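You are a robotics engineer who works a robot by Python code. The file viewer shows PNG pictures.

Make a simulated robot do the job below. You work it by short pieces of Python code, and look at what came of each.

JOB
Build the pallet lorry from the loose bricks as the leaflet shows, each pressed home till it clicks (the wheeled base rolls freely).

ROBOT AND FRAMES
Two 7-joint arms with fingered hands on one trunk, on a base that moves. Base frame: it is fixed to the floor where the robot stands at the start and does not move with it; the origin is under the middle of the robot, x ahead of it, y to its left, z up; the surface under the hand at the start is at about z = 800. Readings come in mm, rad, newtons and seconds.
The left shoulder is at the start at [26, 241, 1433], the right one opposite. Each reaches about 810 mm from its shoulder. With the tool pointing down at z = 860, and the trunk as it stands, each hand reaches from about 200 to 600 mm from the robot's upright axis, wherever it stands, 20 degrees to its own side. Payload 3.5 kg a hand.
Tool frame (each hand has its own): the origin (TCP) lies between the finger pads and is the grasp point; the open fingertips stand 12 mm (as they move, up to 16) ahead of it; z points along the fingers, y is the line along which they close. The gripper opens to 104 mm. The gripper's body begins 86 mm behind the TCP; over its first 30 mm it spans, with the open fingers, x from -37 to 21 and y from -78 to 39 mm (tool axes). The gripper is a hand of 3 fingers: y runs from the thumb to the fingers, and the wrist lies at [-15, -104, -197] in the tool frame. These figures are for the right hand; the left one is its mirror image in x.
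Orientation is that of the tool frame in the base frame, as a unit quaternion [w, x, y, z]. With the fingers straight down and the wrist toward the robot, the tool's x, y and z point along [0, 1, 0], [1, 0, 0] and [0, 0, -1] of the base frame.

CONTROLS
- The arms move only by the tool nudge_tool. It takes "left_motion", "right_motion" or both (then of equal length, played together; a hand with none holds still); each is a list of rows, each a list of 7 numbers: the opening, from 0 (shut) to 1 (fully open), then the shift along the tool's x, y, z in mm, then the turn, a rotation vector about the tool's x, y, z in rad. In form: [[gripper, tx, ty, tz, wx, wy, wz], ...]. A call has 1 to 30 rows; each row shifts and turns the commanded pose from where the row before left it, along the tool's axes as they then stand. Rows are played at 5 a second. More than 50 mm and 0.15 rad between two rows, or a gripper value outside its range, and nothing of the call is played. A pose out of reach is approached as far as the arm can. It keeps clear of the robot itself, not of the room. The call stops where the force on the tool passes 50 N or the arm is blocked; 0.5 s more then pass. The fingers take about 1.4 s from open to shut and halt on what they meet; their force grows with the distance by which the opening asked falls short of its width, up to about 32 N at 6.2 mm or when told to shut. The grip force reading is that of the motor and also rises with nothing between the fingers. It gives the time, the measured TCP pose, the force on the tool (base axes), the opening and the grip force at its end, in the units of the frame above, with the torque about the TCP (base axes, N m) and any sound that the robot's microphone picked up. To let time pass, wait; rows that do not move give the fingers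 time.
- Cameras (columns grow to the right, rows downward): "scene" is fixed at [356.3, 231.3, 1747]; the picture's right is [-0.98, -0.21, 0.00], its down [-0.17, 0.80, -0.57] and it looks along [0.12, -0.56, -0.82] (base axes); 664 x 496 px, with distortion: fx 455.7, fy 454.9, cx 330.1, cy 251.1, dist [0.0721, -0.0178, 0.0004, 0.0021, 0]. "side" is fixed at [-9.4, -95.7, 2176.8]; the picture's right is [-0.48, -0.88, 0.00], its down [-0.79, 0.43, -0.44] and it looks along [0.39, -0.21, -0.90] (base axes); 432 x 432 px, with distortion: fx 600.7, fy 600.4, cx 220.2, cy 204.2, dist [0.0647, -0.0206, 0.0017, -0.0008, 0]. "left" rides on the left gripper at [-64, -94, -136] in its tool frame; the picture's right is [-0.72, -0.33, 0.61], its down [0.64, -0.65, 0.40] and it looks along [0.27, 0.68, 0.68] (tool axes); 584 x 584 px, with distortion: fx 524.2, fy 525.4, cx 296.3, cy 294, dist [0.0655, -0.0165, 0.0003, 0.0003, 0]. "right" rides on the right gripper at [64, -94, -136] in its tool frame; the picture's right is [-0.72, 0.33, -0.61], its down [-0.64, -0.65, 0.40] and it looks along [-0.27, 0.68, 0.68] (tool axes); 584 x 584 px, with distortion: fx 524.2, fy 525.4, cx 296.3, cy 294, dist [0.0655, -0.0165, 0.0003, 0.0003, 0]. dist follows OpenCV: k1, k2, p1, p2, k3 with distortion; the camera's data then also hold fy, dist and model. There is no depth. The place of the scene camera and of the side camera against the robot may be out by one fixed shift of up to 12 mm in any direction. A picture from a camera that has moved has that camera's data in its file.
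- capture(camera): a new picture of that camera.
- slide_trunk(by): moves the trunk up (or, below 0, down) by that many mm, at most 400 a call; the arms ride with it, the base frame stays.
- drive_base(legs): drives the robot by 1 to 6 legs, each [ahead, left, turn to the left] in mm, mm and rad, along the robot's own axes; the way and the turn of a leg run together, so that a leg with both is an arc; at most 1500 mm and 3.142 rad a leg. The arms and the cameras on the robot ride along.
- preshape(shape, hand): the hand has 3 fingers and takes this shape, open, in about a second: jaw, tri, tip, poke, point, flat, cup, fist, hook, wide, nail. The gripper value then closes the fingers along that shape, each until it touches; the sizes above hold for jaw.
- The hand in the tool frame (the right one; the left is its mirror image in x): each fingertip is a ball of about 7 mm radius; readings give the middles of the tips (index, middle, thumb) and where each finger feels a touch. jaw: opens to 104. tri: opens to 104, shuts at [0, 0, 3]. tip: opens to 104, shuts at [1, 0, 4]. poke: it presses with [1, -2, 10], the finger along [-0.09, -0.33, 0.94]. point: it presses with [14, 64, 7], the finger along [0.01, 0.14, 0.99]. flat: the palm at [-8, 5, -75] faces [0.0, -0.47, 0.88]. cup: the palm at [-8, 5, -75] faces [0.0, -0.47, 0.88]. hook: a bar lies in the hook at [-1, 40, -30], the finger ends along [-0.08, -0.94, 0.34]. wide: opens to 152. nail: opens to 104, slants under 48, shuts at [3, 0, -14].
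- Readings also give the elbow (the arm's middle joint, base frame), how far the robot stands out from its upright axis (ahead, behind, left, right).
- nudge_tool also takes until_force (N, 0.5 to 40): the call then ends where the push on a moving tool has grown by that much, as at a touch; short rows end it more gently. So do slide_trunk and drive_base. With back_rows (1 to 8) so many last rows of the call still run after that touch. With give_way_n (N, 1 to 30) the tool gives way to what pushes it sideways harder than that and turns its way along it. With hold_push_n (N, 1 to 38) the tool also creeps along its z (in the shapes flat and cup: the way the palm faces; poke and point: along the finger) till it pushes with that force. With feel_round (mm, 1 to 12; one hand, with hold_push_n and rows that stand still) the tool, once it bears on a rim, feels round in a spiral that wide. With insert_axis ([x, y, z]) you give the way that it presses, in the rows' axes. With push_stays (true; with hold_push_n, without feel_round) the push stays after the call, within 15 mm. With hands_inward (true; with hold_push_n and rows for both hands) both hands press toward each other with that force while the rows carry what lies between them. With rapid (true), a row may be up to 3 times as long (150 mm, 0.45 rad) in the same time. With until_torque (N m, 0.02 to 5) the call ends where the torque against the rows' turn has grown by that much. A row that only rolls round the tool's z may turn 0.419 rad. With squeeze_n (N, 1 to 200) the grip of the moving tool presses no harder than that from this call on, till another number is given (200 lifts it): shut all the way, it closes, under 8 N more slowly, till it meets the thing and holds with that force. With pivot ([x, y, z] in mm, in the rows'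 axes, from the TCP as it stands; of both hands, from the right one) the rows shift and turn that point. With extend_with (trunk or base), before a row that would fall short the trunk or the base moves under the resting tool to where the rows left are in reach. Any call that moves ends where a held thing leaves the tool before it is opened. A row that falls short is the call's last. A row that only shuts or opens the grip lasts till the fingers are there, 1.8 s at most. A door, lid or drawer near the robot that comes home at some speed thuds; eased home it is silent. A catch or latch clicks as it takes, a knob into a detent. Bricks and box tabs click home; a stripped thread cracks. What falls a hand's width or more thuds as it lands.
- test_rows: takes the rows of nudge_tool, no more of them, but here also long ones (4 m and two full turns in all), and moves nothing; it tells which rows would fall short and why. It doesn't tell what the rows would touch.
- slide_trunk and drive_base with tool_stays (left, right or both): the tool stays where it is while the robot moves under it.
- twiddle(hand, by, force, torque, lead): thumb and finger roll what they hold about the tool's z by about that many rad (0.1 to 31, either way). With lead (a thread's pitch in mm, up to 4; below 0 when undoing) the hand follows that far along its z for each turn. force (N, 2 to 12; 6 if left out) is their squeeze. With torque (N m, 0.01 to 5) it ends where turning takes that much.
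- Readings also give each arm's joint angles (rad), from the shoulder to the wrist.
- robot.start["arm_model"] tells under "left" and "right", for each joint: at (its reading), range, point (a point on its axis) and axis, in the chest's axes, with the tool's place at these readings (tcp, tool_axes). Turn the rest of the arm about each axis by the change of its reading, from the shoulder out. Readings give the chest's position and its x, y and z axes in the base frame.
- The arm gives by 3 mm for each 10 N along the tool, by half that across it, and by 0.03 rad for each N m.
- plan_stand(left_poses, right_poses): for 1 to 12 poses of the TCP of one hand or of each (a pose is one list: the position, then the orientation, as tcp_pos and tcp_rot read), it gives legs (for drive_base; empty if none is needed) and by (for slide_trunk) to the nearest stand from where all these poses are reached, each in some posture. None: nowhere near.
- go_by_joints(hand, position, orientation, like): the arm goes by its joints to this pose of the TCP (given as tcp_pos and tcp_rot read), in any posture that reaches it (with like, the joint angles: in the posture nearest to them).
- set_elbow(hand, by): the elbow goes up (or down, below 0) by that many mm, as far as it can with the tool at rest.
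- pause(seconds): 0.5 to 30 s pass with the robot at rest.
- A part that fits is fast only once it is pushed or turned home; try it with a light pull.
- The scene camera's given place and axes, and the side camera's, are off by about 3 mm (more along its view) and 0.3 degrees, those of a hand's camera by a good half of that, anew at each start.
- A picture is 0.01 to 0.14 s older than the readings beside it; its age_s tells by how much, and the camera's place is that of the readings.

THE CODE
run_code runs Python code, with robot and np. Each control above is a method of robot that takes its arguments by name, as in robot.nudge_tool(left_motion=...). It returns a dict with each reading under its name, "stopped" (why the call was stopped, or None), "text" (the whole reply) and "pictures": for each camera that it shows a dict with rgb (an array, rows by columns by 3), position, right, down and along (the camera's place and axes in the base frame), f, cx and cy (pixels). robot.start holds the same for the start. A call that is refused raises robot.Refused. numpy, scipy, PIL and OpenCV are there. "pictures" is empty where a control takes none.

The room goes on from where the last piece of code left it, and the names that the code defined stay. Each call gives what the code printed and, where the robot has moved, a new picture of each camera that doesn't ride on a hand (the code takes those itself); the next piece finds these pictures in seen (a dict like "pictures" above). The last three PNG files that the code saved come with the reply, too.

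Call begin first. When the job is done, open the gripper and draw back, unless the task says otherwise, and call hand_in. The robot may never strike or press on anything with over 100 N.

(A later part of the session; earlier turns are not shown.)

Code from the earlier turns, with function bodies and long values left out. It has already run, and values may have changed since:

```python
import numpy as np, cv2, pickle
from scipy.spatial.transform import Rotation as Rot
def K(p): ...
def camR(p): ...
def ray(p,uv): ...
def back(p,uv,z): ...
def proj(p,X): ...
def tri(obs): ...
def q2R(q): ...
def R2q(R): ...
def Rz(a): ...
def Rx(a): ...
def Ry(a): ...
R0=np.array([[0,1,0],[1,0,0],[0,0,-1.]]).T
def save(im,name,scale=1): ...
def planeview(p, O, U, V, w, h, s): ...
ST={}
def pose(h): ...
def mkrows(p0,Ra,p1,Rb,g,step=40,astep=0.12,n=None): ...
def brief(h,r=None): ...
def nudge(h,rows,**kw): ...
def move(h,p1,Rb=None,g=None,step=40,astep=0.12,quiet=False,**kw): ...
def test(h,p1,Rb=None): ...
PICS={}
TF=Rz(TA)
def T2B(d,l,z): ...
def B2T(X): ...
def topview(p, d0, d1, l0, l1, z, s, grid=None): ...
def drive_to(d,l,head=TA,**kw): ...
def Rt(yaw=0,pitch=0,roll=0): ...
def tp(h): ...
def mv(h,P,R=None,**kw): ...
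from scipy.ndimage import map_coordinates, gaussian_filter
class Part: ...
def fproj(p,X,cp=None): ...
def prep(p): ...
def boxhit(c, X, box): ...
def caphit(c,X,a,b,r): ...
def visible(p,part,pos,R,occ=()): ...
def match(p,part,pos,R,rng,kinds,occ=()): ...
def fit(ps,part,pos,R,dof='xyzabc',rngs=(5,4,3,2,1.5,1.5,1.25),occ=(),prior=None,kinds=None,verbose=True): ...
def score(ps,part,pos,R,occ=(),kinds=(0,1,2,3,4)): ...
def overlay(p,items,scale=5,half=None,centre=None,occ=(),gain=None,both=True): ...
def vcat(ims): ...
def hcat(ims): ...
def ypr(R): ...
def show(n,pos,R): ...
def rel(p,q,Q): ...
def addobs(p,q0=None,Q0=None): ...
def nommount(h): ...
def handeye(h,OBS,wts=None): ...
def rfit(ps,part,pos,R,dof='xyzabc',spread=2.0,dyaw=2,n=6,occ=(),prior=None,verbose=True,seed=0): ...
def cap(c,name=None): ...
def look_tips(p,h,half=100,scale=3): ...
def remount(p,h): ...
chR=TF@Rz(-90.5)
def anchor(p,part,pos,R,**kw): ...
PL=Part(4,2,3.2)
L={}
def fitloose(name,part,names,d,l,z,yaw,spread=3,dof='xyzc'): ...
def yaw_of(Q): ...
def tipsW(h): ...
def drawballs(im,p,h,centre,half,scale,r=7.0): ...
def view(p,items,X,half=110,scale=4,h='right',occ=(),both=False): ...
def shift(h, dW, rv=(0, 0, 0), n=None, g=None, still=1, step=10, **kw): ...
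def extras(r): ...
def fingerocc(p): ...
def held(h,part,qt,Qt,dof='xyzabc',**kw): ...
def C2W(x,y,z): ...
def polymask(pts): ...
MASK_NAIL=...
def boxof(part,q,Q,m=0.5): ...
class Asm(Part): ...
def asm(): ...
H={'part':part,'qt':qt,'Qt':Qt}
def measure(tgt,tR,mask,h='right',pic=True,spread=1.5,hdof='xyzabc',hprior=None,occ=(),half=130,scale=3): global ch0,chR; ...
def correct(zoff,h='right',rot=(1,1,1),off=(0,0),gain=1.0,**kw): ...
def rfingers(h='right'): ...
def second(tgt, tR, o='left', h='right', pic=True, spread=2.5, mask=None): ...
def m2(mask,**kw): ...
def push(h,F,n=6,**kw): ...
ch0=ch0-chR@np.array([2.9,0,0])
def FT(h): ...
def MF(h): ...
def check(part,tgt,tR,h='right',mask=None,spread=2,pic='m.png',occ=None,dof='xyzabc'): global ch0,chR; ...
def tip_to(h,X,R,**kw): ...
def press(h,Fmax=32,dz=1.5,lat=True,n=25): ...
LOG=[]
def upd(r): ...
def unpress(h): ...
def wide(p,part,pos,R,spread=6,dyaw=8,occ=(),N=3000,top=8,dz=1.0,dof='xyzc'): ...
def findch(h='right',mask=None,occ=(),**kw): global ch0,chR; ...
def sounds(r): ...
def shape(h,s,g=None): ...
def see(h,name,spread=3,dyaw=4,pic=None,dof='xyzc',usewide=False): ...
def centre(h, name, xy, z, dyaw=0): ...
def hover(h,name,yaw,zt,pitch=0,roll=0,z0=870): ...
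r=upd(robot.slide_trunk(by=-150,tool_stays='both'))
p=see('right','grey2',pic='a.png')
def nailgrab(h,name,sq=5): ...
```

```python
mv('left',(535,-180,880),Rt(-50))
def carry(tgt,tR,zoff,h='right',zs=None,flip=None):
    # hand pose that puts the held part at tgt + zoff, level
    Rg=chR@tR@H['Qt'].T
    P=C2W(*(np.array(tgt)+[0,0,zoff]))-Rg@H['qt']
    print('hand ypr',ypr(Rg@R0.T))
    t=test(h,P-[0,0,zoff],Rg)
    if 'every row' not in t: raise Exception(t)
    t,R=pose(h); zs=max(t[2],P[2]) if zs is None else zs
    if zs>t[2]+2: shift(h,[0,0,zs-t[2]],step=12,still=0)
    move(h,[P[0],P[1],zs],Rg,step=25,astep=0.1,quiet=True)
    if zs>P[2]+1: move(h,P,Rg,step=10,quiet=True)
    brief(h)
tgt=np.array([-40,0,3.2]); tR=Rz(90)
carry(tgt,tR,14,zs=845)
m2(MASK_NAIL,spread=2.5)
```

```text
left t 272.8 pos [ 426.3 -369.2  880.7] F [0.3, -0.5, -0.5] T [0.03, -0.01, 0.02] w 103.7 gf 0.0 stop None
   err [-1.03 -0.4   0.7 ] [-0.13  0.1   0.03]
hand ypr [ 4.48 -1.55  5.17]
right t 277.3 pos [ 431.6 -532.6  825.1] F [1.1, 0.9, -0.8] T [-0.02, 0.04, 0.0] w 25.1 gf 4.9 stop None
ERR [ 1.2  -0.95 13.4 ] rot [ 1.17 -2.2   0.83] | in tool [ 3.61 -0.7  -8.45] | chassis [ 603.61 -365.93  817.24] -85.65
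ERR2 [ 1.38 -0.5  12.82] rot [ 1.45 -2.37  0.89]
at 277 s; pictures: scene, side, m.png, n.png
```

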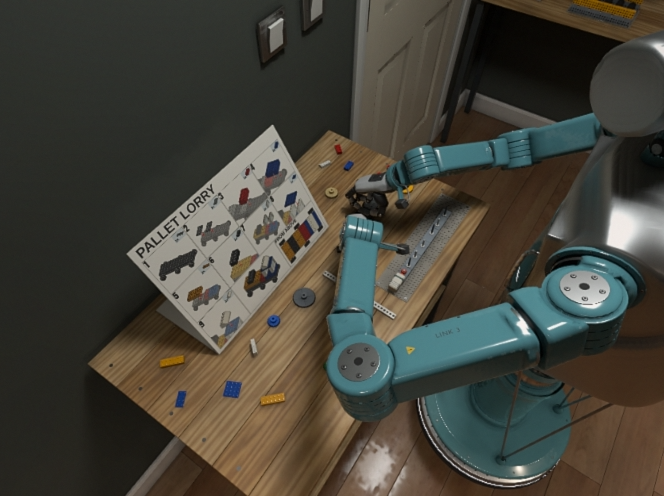

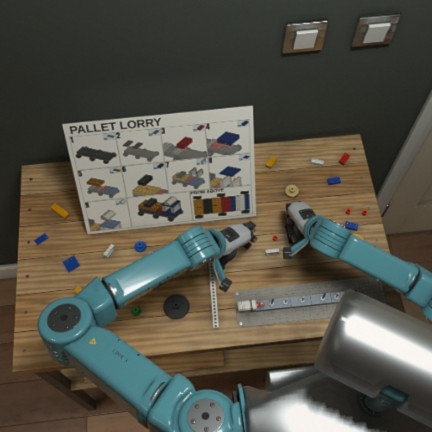

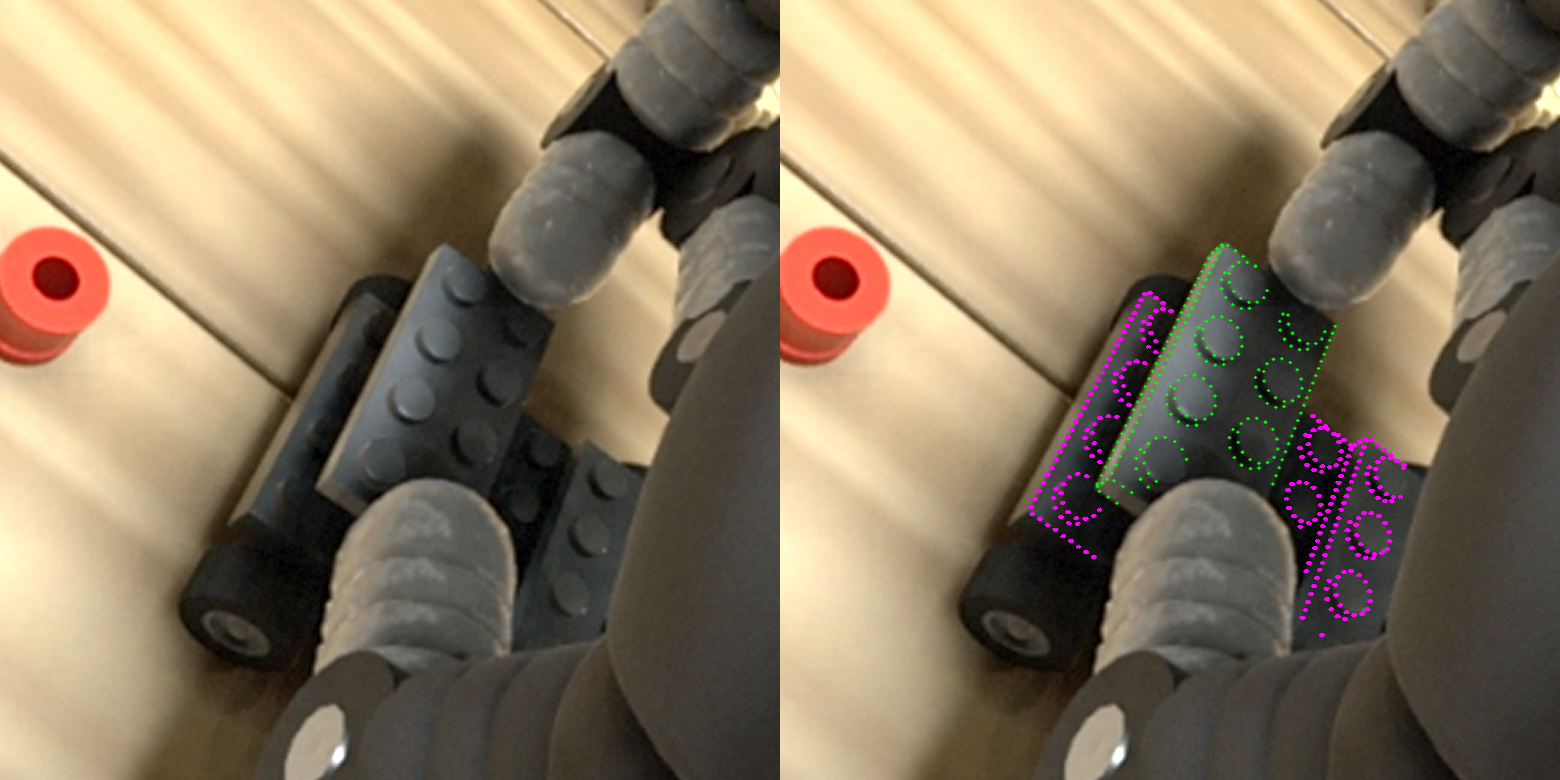

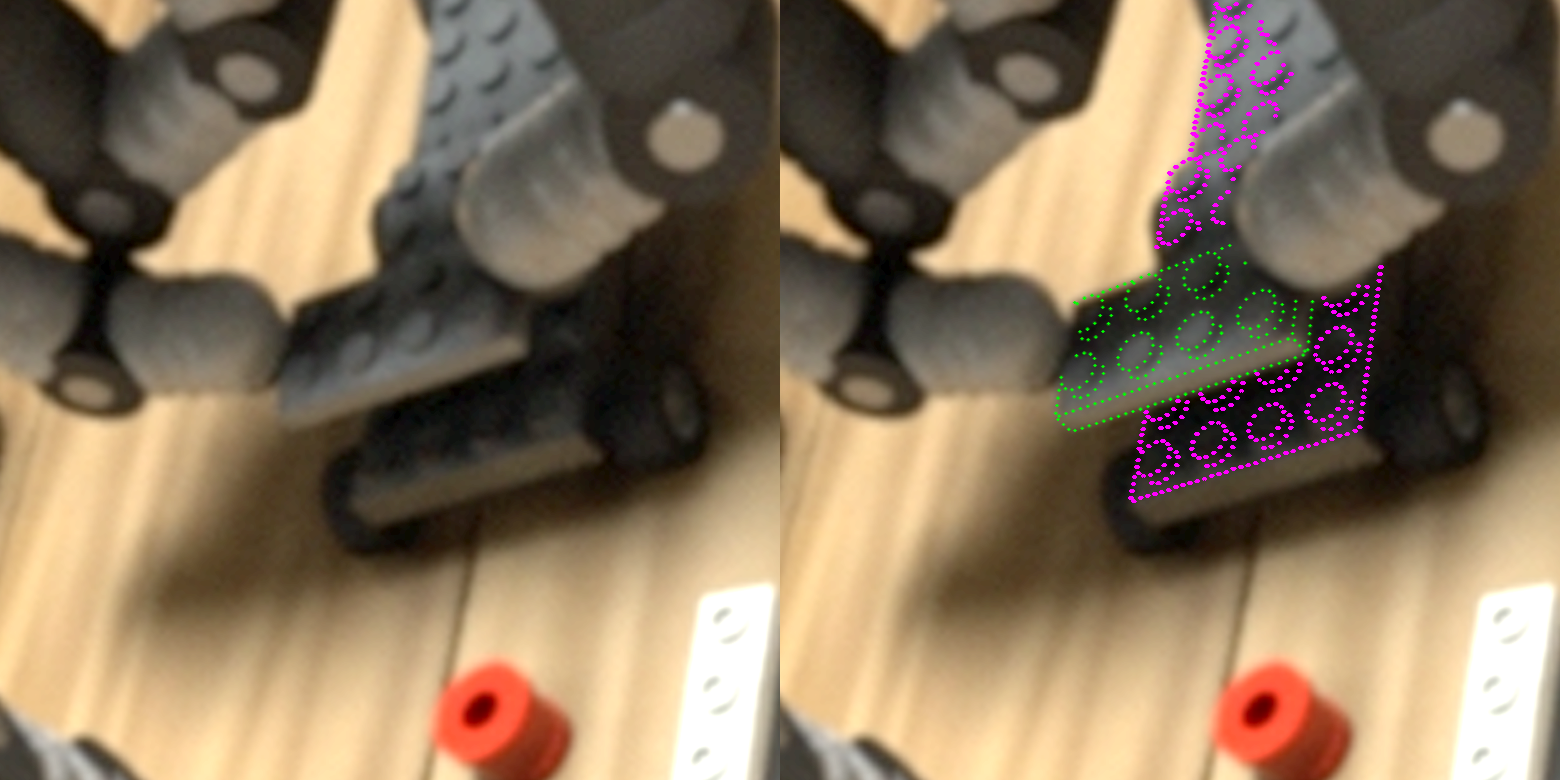

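```python
p=PICS['cal4']; c,Cq=T2B(602.5,-368.6,816.4),TF@Rz(-90.5)
for hh in [3.2,4.8,5.6,6.4,7.2,8.0]:
    pt=Part(12,4,hh); print(hh,[round(score([PICS[n]],pt,c,Cq,kinds=(1,)),2) for n in ['cal0','cal2','cal4','calb6','calb5']])
CH=Part(12,4,6.4)
ok=~((CH.K>0)&(CH.K<3)&(np.abs(CH.P[:,1])>15)&(np.abs((CH.P[:,0]+20)%40-20)<10))
for k in ['P','T','N1','N2','K']: setattr(CH,k,getattr(CH,k)[ok])
A=asm()
correct(6); m2(MASK_NAIL,spread=1.5)
correct(3.0); m2(MASK_NAIL,spread=1.2)
```

```text
3.2 [np.float32(1.3), np.float32(2.28), np.float32(1.35), np.float32(2.66), np.float32(2.2)]
4.8 [np.float32(4.07), np.float32(4.41), np.float32(2.92), np.float32(3.88), np.float32(3.78)]
5.6 [np.float32(3.41), np.float32(3.77), np.float32(2.47), np.float32(3.64), np.float32(3.48)]
6.4 [np.float32(1.5), np.float32(2.44), np.float32(1.61), np.float32(2.87), np.float32(2.62)]
7.2 [np.float32(1.89), np.float32(2.51), np.float32(1.16), np.float32(3.17), np.float32(2.02)]
8.0 [np.float32(2.08), np.float32(2.7), np.float32(1.22), np.float32(3.14), np.float32(1.75)]
ERR [-1.64 -1.86  8.42] rot [ 0.27 -0.52 -0.06] | in tool [ 3.57 -0.64 -8.4 ] | chassis [ 604.07 -366.11  817.38] -85.96
ERR2 [-1.24 -0.83  7.02] rot [ 0.98 -1.22  0.16]
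ERR [ 0.43 -0.58  3.87] rot [-0.58  0.75 -0.01] | in tool [ 3.6  -0.72 -8.5 ] | chassis [ 603.77 -366.36  816.39] -86.1
ERR2 [0.88 0.68 2.12] rot [ 0.3  -0.94  0.21]
at 279 s; pictures: scene, side, m.png, n.png
```

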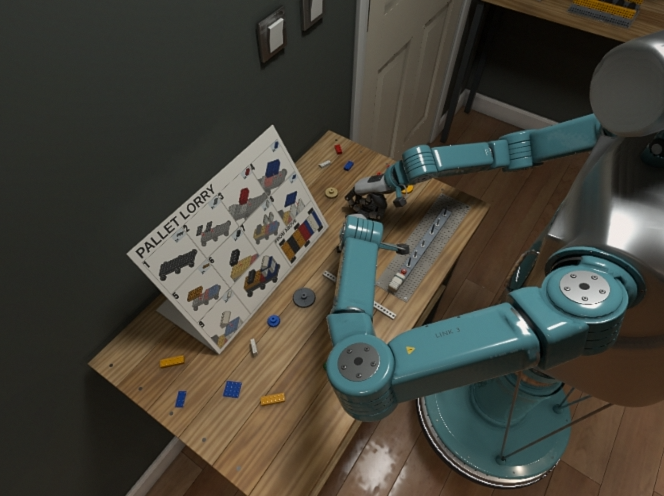

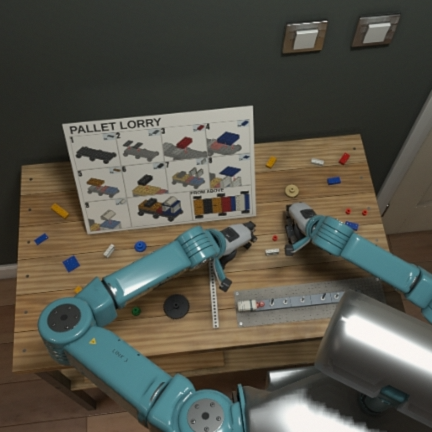

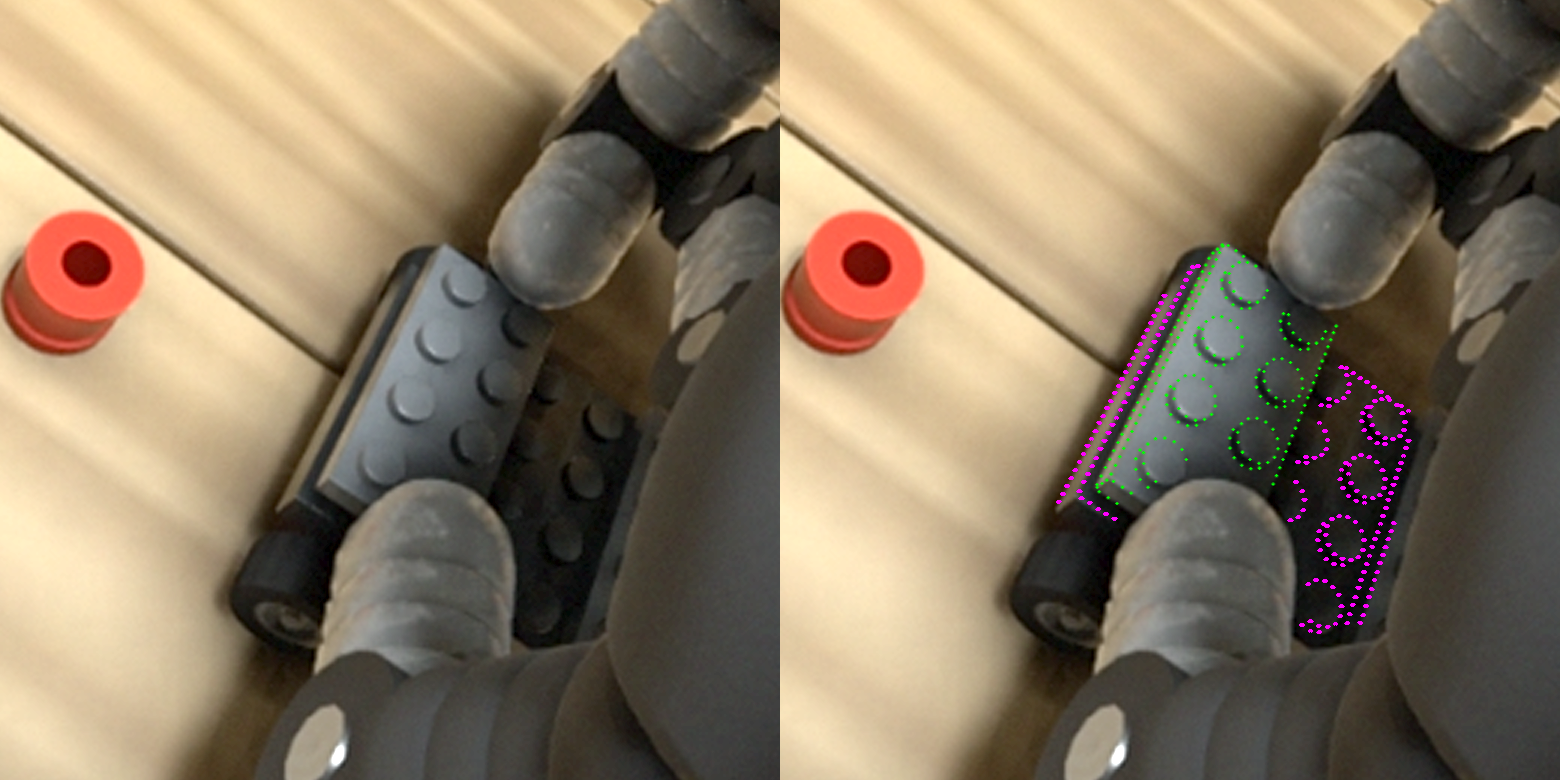

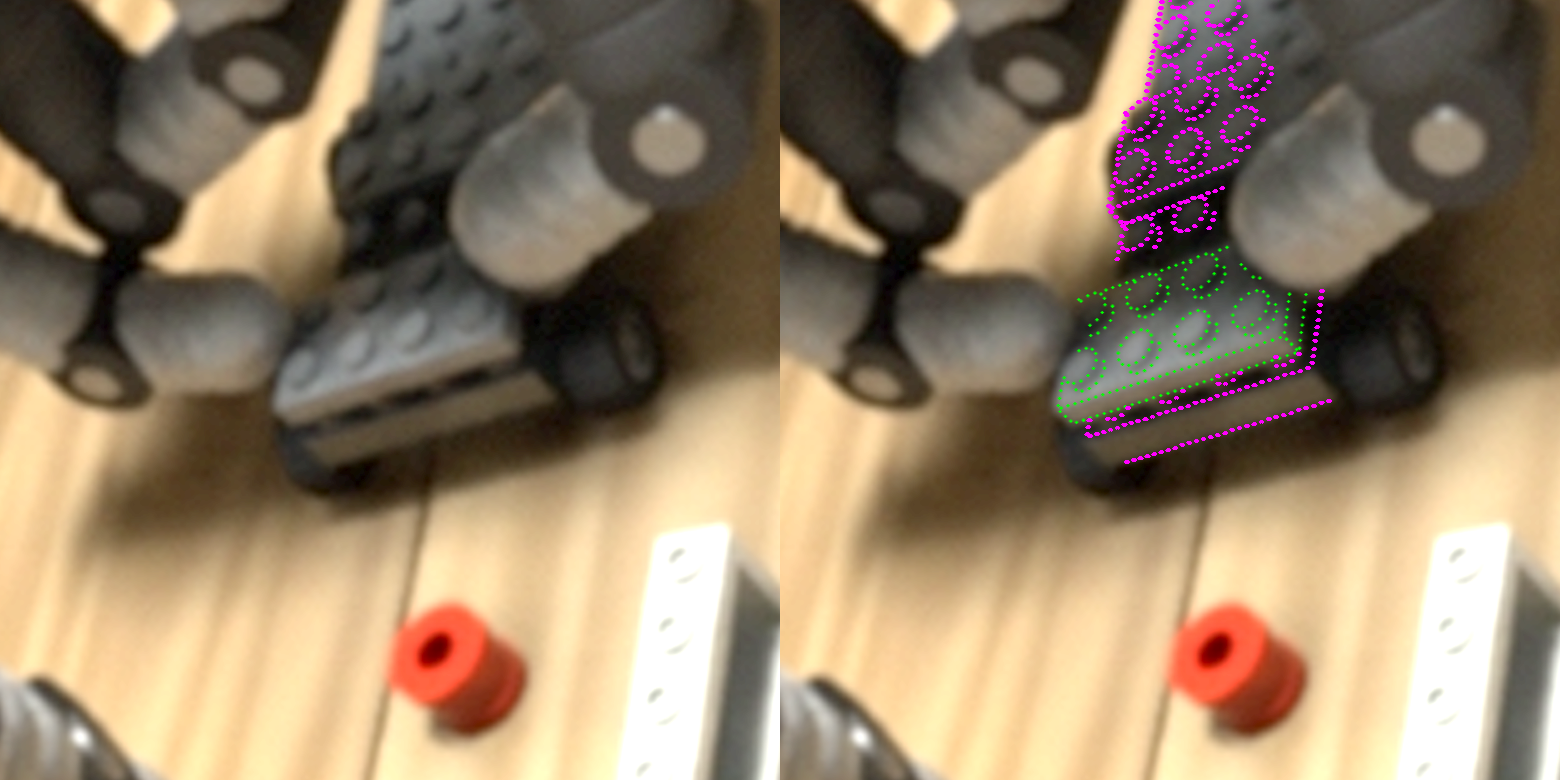

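```python
for hh in [4.6,4.8,5.0,5.2,5.4]:
    pt=Part(12,4,hh); print(hh,np.mean([score([PICS[n]],pt,c,Cq,kinds=(1,)) for n in ['cal0','cal2','cal4','calb6','calb5']]))
CH=Part(12,4,5.1)
ok=~((CH.K>0)&(CH.K<3)&(np.abs(CH.P[:,1])>15.5)&(np.abs((CH.P[:,0]+20)%40-20)<10))
for k in ['P','T','N1','N2','K']: setattr(CH,k,getattr(CH,k)[ok])
A=asm()
m2(MASK_NAIL,spread=1.2)
```

```text
4.6 3.7194324
4.8 3.8117073
5.0 3.8163521
5.2 3.7295105
5.4 3.56782
ERR [0.75 0.05 3.13] rot [-0.61  0.78 -0.3 ] | in tool [ 3.61 -0.74 -8.52] | chassis [ 603.29 -366.06  817.15] -85.81
ERR2 [0.8  0.25 2.91] rot [-0.57  0.02 -0.32]
at 279 s; pictures: m.png, n.png
```

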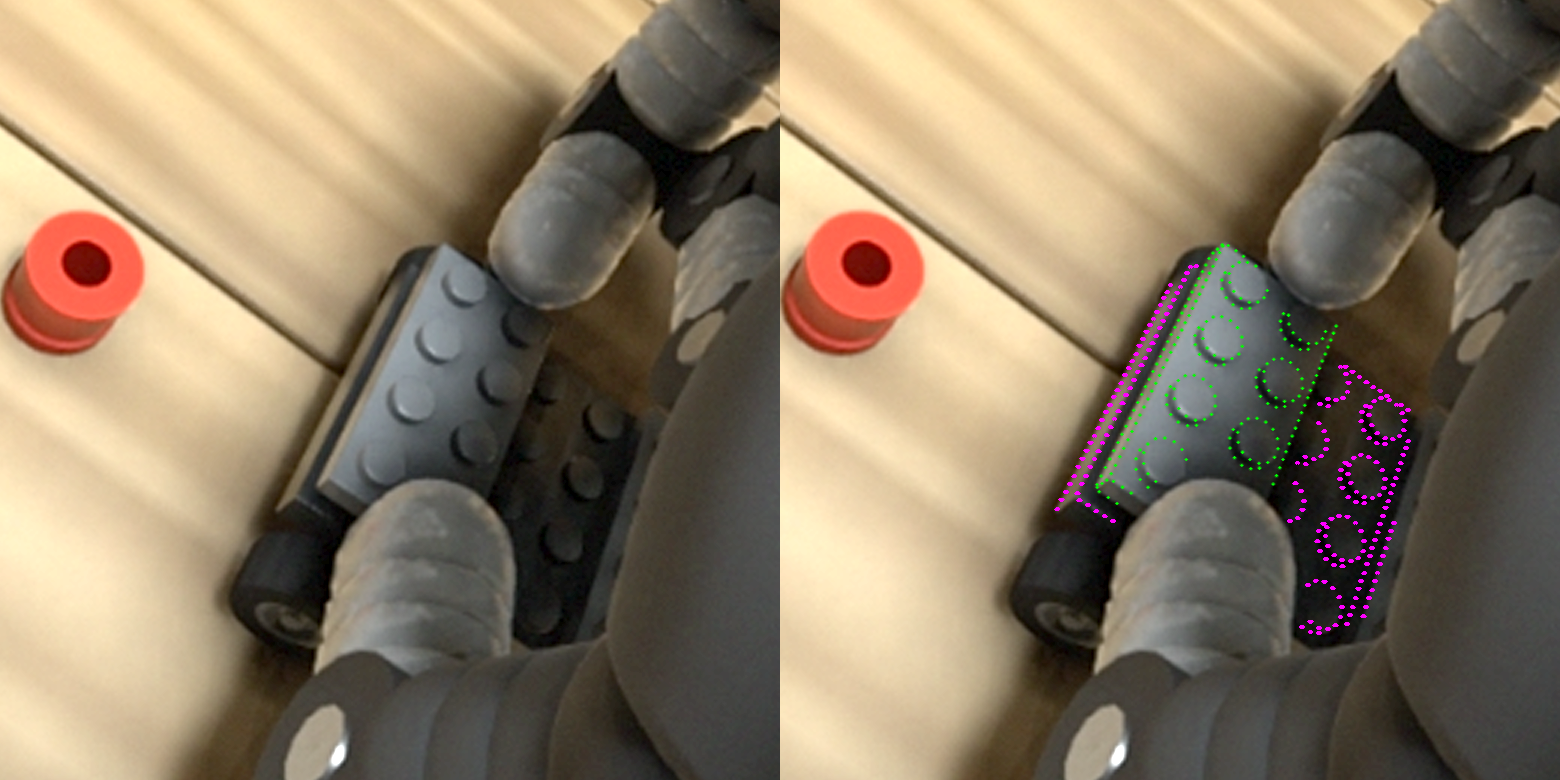

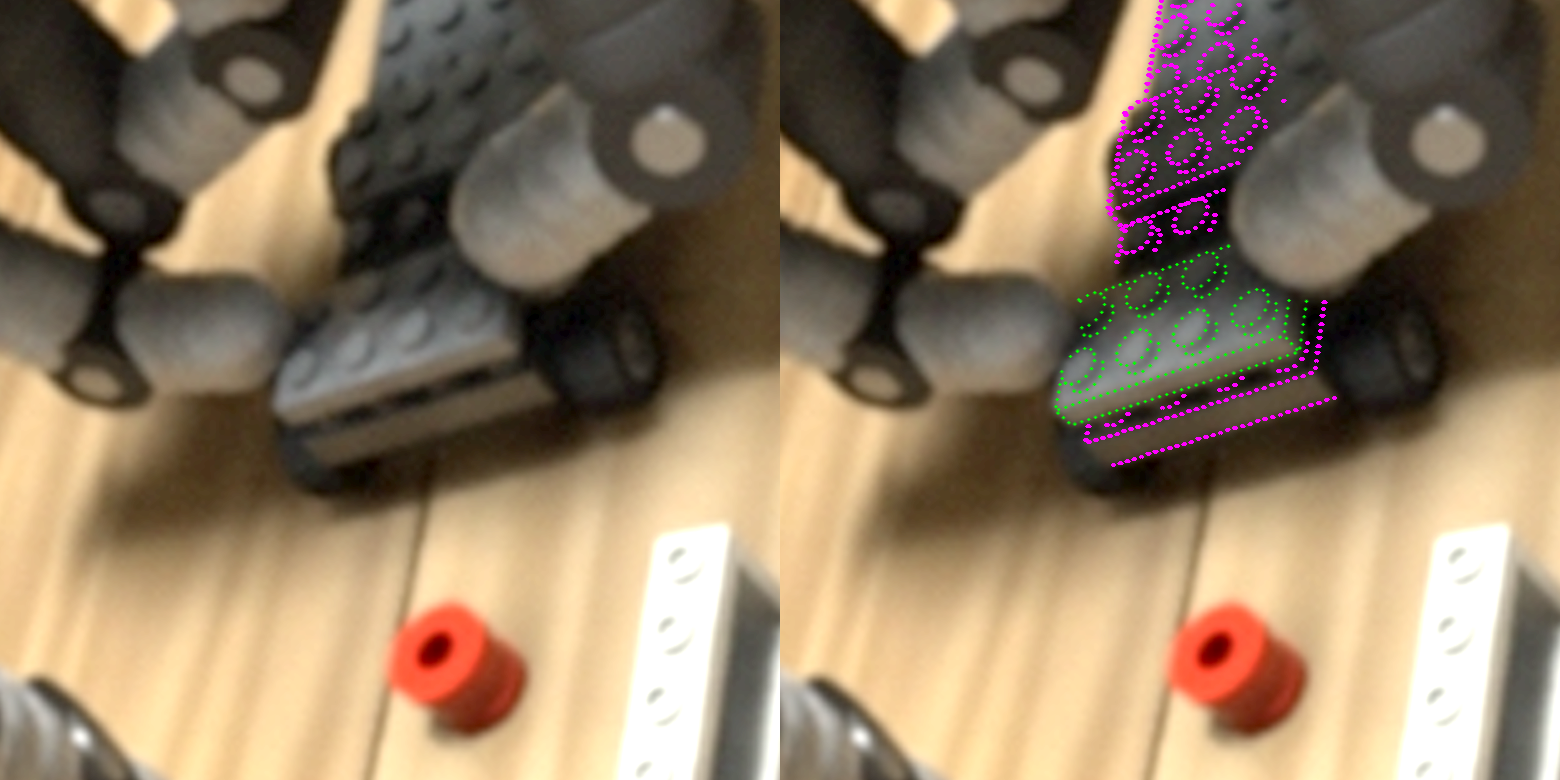

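```python
CH.P[(CH.K==1),2]=-4.9; A=asm()
def servo(mask,z=2.4,tol=0.3,n=5,h='right',spread=1.2,**kw):
    for i in range(n):
        if np.abs(H['e'][:2]).max()<tol and abs(H['e'][2]-z)<0.6 and np.abs(H['rv']).max()<1.2 and abs(H['rv'][2])<0.6: return True
        rot=tuple(1 if abs(v)>th else 0 for v,th in zip(H['rv'],(0.8,0.8,0.4)))
        correct(z,h=h,rot=rot); m2(mask,spread=spread,**kw)
    return np.abs(H['e'][:2]).max()<tol+0.1
ok=servo(MASK_NAIL); print(ok)
if ok:
    correct(0.6,rot=(0,0,0)); nudge('right',[[0,0,0,0,0,0,0]]*3); print(MF('right'),sounds({'text':LOG[-2]})); m2(MASK_NAIL,spread=1.2)
```

```text
ERR [-0.53  0.79  2.41] rot [-0.39  0.33 -0.11] | in tool [ 3.43 -0.44 -8.14] | chassis [ 603.49 -366.51  816.16] -85.85
ERR2 [-0.68  0.42  2.99] rot [-0.8   0.16 -0.22]
ERR [0.3  0.21 1.07] rot [0.44 0.07 0.14] | in tool [ 3.27 -0.2  -7.81] | chassis [ 603.35 -365.27  816.76] -86.12
ERR2 [ 0.03 -0.49  2.11] rot [-0.27  0.13  0.04]
ERR [-0.53  0.6   1.52] rot [0.28 0.37 0.19] | in tool [ 3.41 -0.41 -8.08] | chassis [ 602.46 -365.84  817.69] -86.17
ERR2 [-0.79 -0.1   2.52] rot [-0.42  0.59  0.05]
ERR [0.86 0.34 1.86] rot [ 0.1   0.62 -0.23] | in tool [ 3.55 -0.63 -8.36] | chassis [ 602.73 -365.25  817.06] -85.92
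ERR2 [0.8  0.27 2.02] rot [-0.01  0.05 -0.28]
ERR [0.27 0.1  1.3 ] rot [0.36 0.21 0.06] | in tool [ 3.32 -0.28 -7.9 ] | chassis [ 602.73 -364.89  816.02] -86.06
ERR2 [ 0.03 -0.51  2.24] rot [-0.27  0.06 -0.07]
False
at 282 s; pictures: scene, side, m.png, n.png
```

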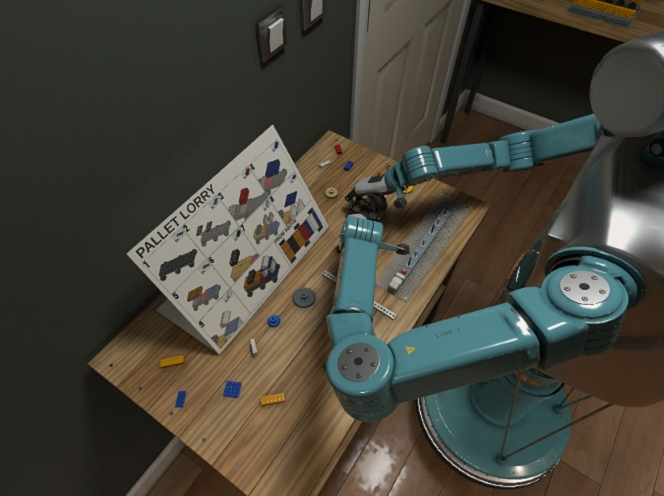

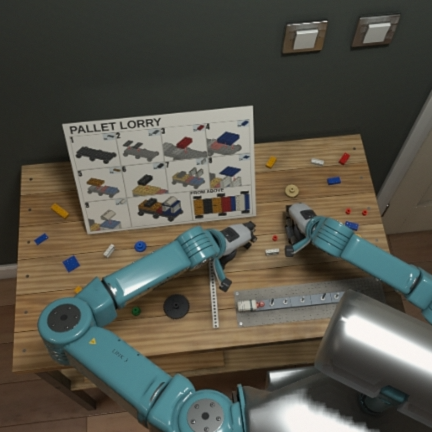

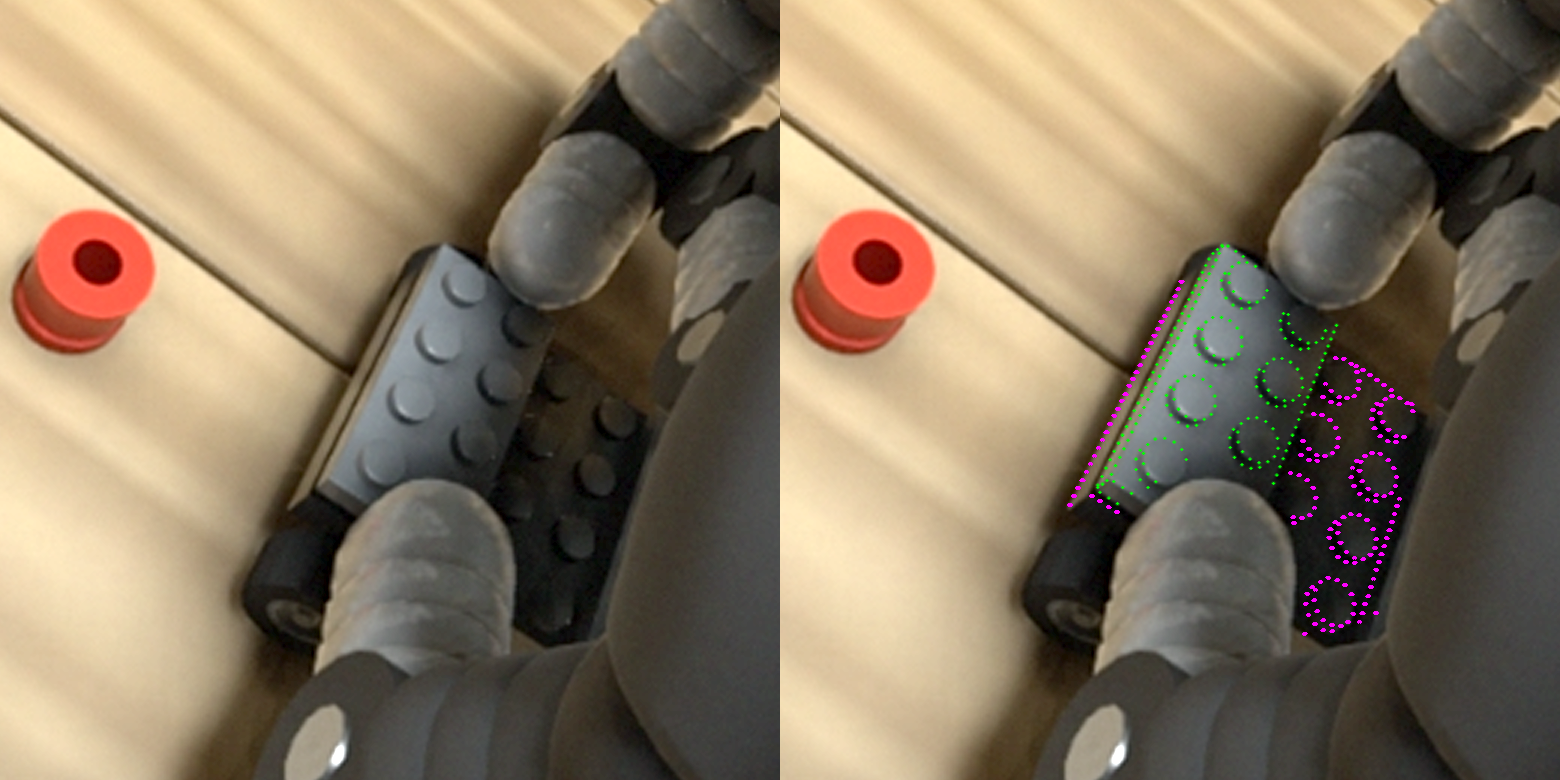

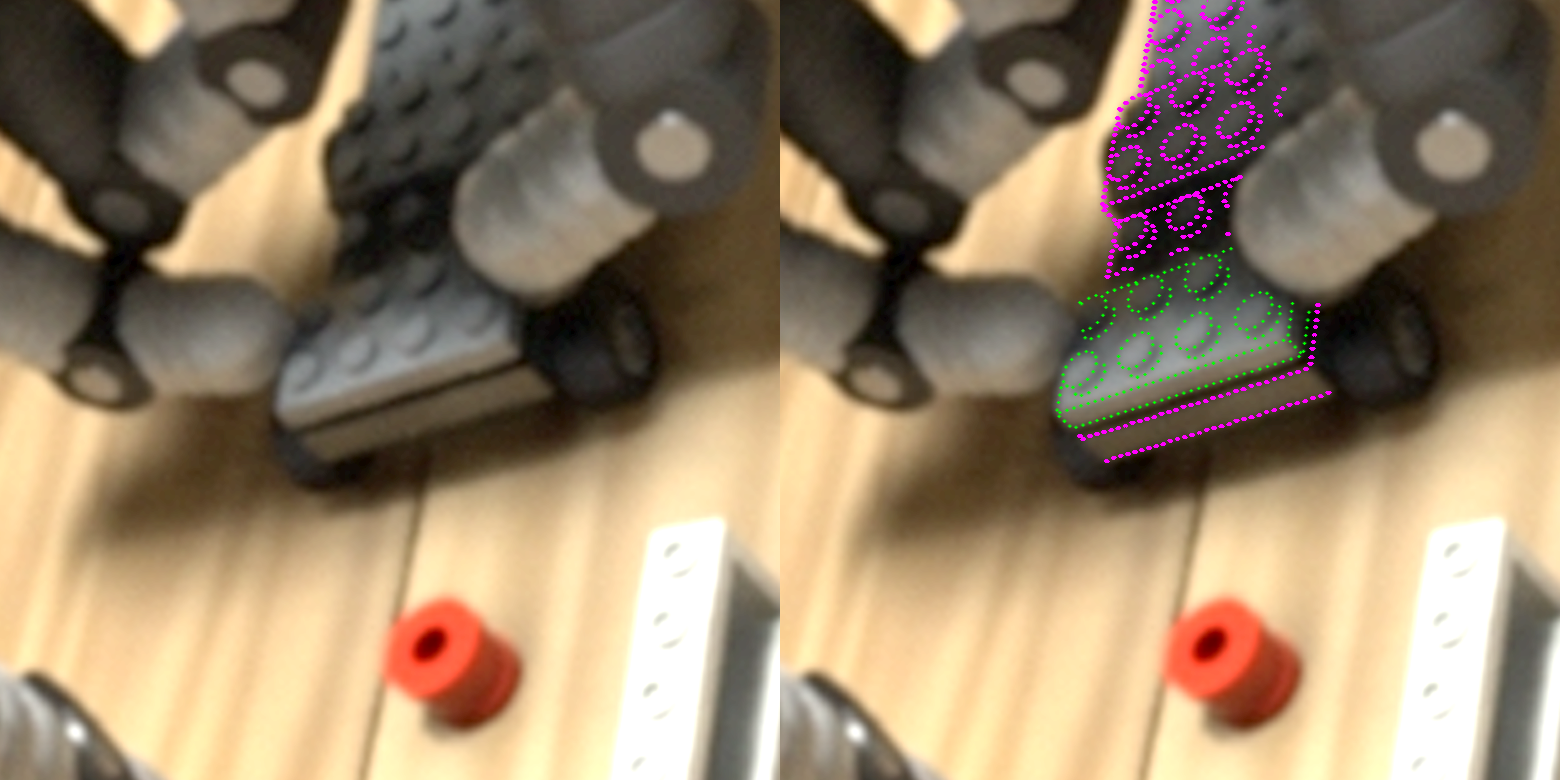

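```python
correct(0.5,rot=(0,0,0),gain=0.6,still=3); print(MF('right'),sounds({'text':LOG[-1]})); m2(MASK_NAIL,spread=1.2)
if MF('right')[2]<2:
    r=shift('right',[0,0,-1.2],n=2,still=3); print(MF('right'),sounds(r)); m2(MASK_NAIL,spread=1.5)
```

```text
[ 0.06 -0.03  0.86] []
ERR [2.4  1.58 0.56] rot [ 0.76 -0.62  1.02] | in tool [ 3.26 -0.31 -7.87] | chassis [ 602.08 -363.76  817.12] -86.69
ERR2 [2.46 1.75 0.33] rot [ 0.77 -0.84  0.98]
[ 0.86 -0.05  3.37] []
ERR [ 2.76  1.74 -0.32] rot [ 0.69 -0.82  1.11] | in tool [ 3.24 -0.17 -8.23] | chassis [ 601.87 -364.05  818.06] -86.47
ERR2 [ 3.19  2.94 -2.01] rot [ 1.84 -1.37  1.35]
at 284 s; pictures: scene, side, m.png, n.png
```

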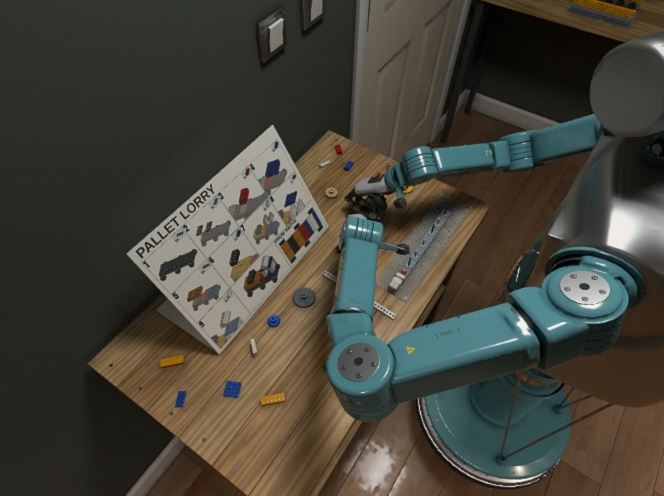

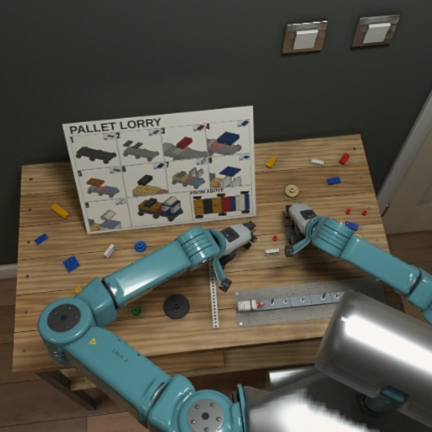

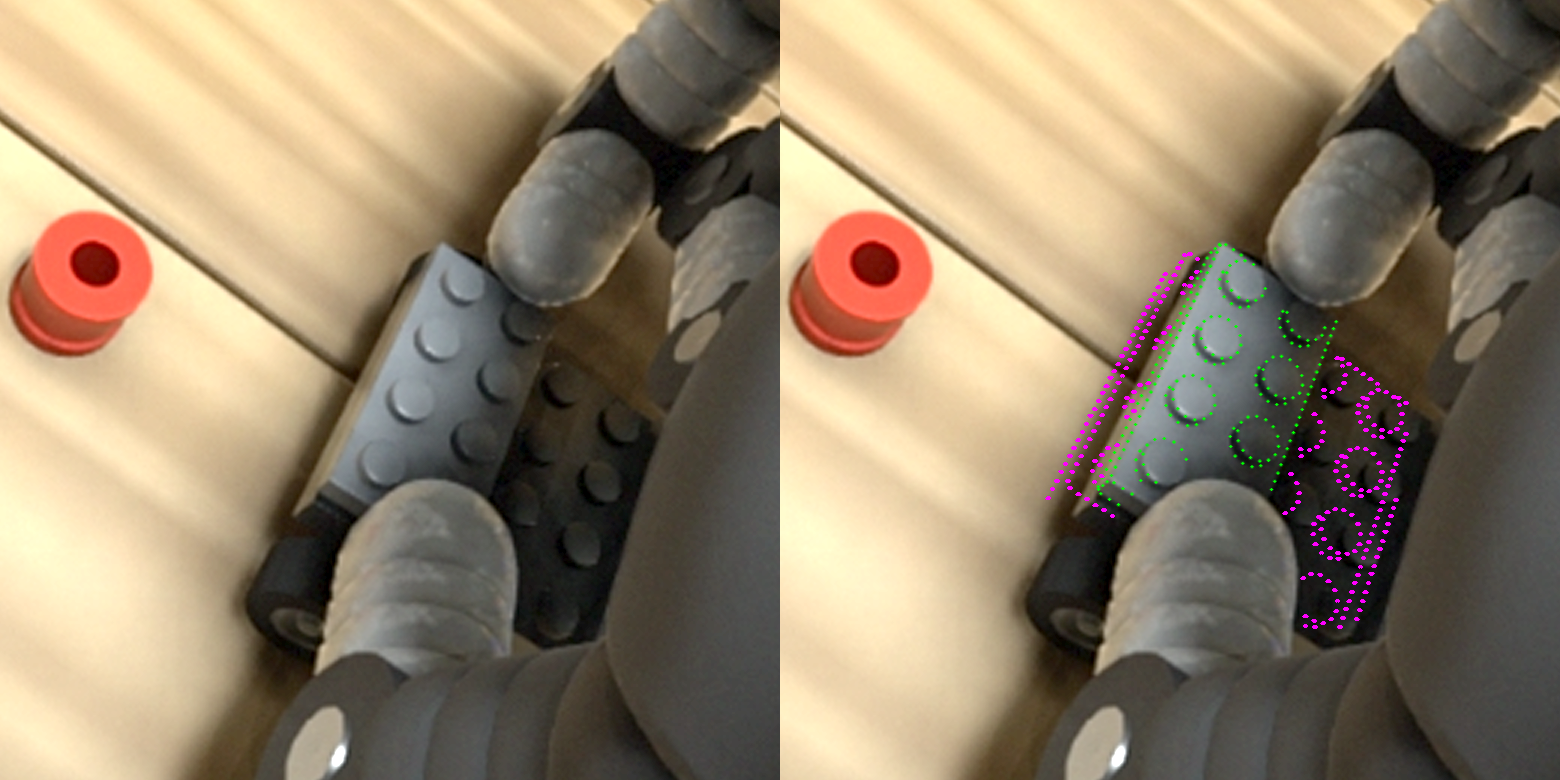

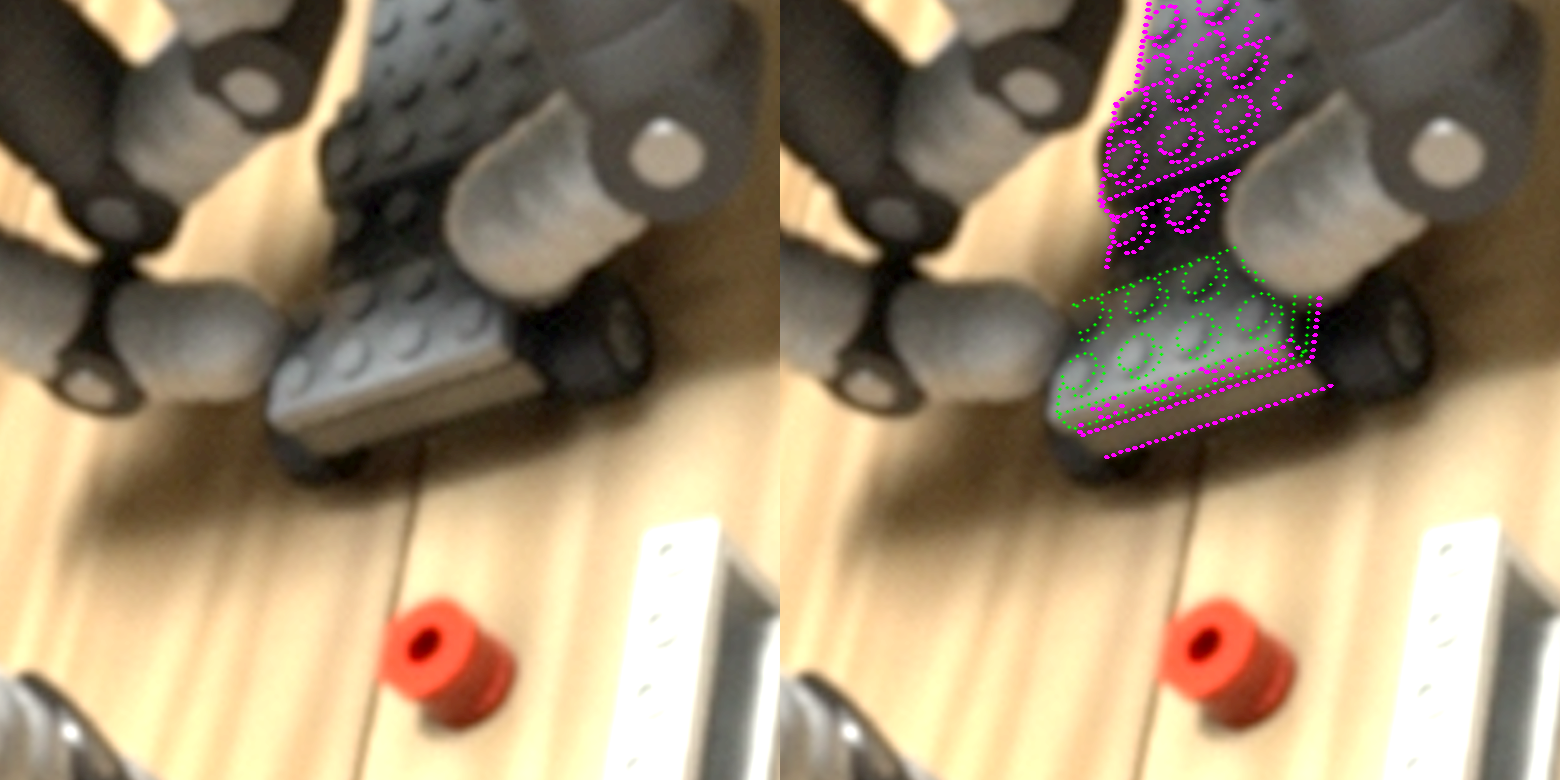

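```python
def grads(p):
    if '_gx' not in p:
        g=[gaussian_filter(np.sqrt(G+4),0.9) for G in p['_g']]
        p['_gx']=np.stack([np.gradient(G,axis=1) for G in g],-1);p['_gy']=np.stack([np.gradient(G,axis=0) for G in g],-1)
def coarse(p,part,pos,R,spread,dyaw,dz,occ,N,top):
    prep(p); grads(p); rg=np.random.default_rng(1)
    ok=visible(p,part,pos,R,occ); P=part.P[ok];T=part.T[ok]; w=np.where(part.K[ok]<3,2.0,1.0)
    X=P@R.T+pos; t=fproj(p,X+0.1*T@R.T)-fproj(p,X);t/=np.linalg.norm(t,axis=1)[:,None];n=np.c_[-t[:,1],t[:,0]]
    out=[]
    for i in range(N):
        d=rg.uniform(-1,1,4); q=pos+np.array([spread*d[0],spread*d[1],dz*d[2]]);Q=Rz(dyaw*d[3])@R
        uv=np.clip(np.round(fproj(p,P@Q.T+q)).astype(int),0,583)
        g=np.linalg.norm(p['_gx'][uv[:,1],uv[:,0]]*n[:,:1]+p['_gy'][uv[:,1],uv[:,0]]*n[:,1:],axis=1)
        out.append(((np.sqrt(g)*w).mean(),i,q,Q))
    out.sort(key=lambda c:-c[0]); return [(q,Q) for s,i,q,Q in out[:top]]
def bfit(p,part,pos,R,spread=2.5,dyaw=1.5,occ=(),seeds=(),N=700,top=4,dof='xyzc',prior=None):
    c=coarse(p,part,pos,R,spread,dyaw,0.7,occ,N,top)+list(seeds); best=[]
    for i,(q,Q) in enumerate(c):
        q,Q=fit(p,part,q,Q,dof='xyc',rngs=(2.5,1.5),occ=occ,verbose=False)
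        q,Q=fit(p,part,q,Q,dof=dof,rngs=(1.5,1.25,1.25),occ=occ,verbose=False,prior=prior)
        best.append((score([p],part,q,Q,occ),i,q,Q))
    best.sort(key=lambda c:-c[0]); H['sc']=np.array([b[0] for b in best])
    return best[0][2:]
def m2(mask,spread=2.5,h='right',o='left',two=True,half=120,occ=(),omask=None,hspread=1.0):
    global ch0,chR
    p=cap(h); p['mask']=mask; t,R=p['tcp'],p['R']; part=H['part']
    q,Q=bfit(p,part,t+R@H['qt'],R@H['Qt'],spread=hspread,dyaw=1,dof='xyzabc',N=200,top=2,seeds=[(t+R@H['qt'],R@H['Qt'])],occ=occ,prior=[1.5,1.5,1.5,3,3,3]); s0=H['sc'][0]
    oc=[boxof(part,q,Q)]+list(occ)
    Cs=Rz((yaw_of(Q@tR.T)-yaw_of(chR)))@chR
    seeds=[(ch0,chR)]
    cs=q-Cs@tgt
    if cs[2]-ch0[2]<4: seeds.append((cs-[0,0,1.2],Cs))
    c,Cq=bfit(p,A,ch0,chR,spread=spread,occ=oc,seeds=seeds); s1=H['sc'][0]
    def err(q,Q): return Cq.T@(q-c)-np.array(tgt), np.degrees(Rot.from_matrix(Cq.T@Q@tR.T).as_rotvec())
    e,rv=err(q,Q); print('ERR',e,'rot',rv,'| in tool',R.T@(q-t),'| chassis',B2T(c),round(yaw_of(Cq),2),'sc %.1f %.1f'%(s0,s1))
    pl=None
    if two:
        pl=cap(o); pl['occ']=rfingers(h)+list(H.get('oocc',[]))
        if omask is not None: pl['mask']=omask
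        sd=[(c,Cq)]
        if 'lrel' in H: sd.append((pl['position']+pl['_R']@H['lrel'][0],Rz(yaw_of(pl['_R']@H['lrel'][1])-yaw_of(Cq))@Cq))
        oc2=[boxof(part,q,Q)]
        sd=[s for s in sd if np.linalg.norm(s[0]-c)<8]
        c2,C2=bfit(pl,A,c+[0,0,1.0],Cq,spread=3,occ=oc2,seeds=sd); s2=H['sc'][0]; H['lrel']=rel(pl,c2,C2)
        D=Cq@C2.T; pl['position']=c+D@(pl['position']-c2); pl['_R']=D@pl['_R']; pl['right'],pl['down'],pl['along']=pl['_R'].T
        q,Q=fit([p,pl],part,q,Q,rngs=(2.5,2,1.5,1.25,1.25),verbose=False)
        e,rv=err(q,Q); print('ERR2',e,'rot',rv,'off',c2-c,'sc %.1f %.1f'%(s2,score([pl],part,q,Q)))
    H.update(p=p,pl=pl,q=q,Q=Q,c=c,Cq=Cq,e=e,rv=rv,qt=R.T@(q-t),Qt=R.T@Q)
    ch0=np.array([c[0],c[1],ch0[2]]); chR=Cq
    ims=[]
    for pp,sc,hf in [(p,3,half),(pl,5,int(half*3/5))]:
        if pp is None: continue
        ctr=proj(pp,q); g=H.get('gain',130)
        im=overlay(pp,[(part,q,Q)],scale=sc,half=hf,centre=ctr,gain=g)
        im2=overlay(pp,[(A,c,Cq)],scale=sc,half=hf,centre=ctr,occ=[boxof(part,q,Q)],both=False,gain=g)
        m=(im2!=im[:,:im.shape[1]//2]).any(2); right=im[:,im.shape[1]//2:]; right[m]=(255,0,255); ims.append(im)
    save(vcat(ims),'m.png')
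ch0=T2B(602.7,-365.5,816.4); chR=TF@Rz(-86); H['qt']=np.array([3.4,-0.4,-8.4])
m2(MASK_NAIL)
```

```text
ERR [-0.38  0.79  0.79] rot [ 0.69 -0.81  0.74] | in tool [ 3.25 -0.2  -8.26] | chassis [ 603.22 -367.1   816.98] -86.12 sc 3.8 2.8
ERR2 [-0.65  0.11  1.79] rot [ 0.04 -0.34  0.71] off [-0.55  2.07  3.98] sc 2.9 3.4
at 284 s; pictures: m.png
```

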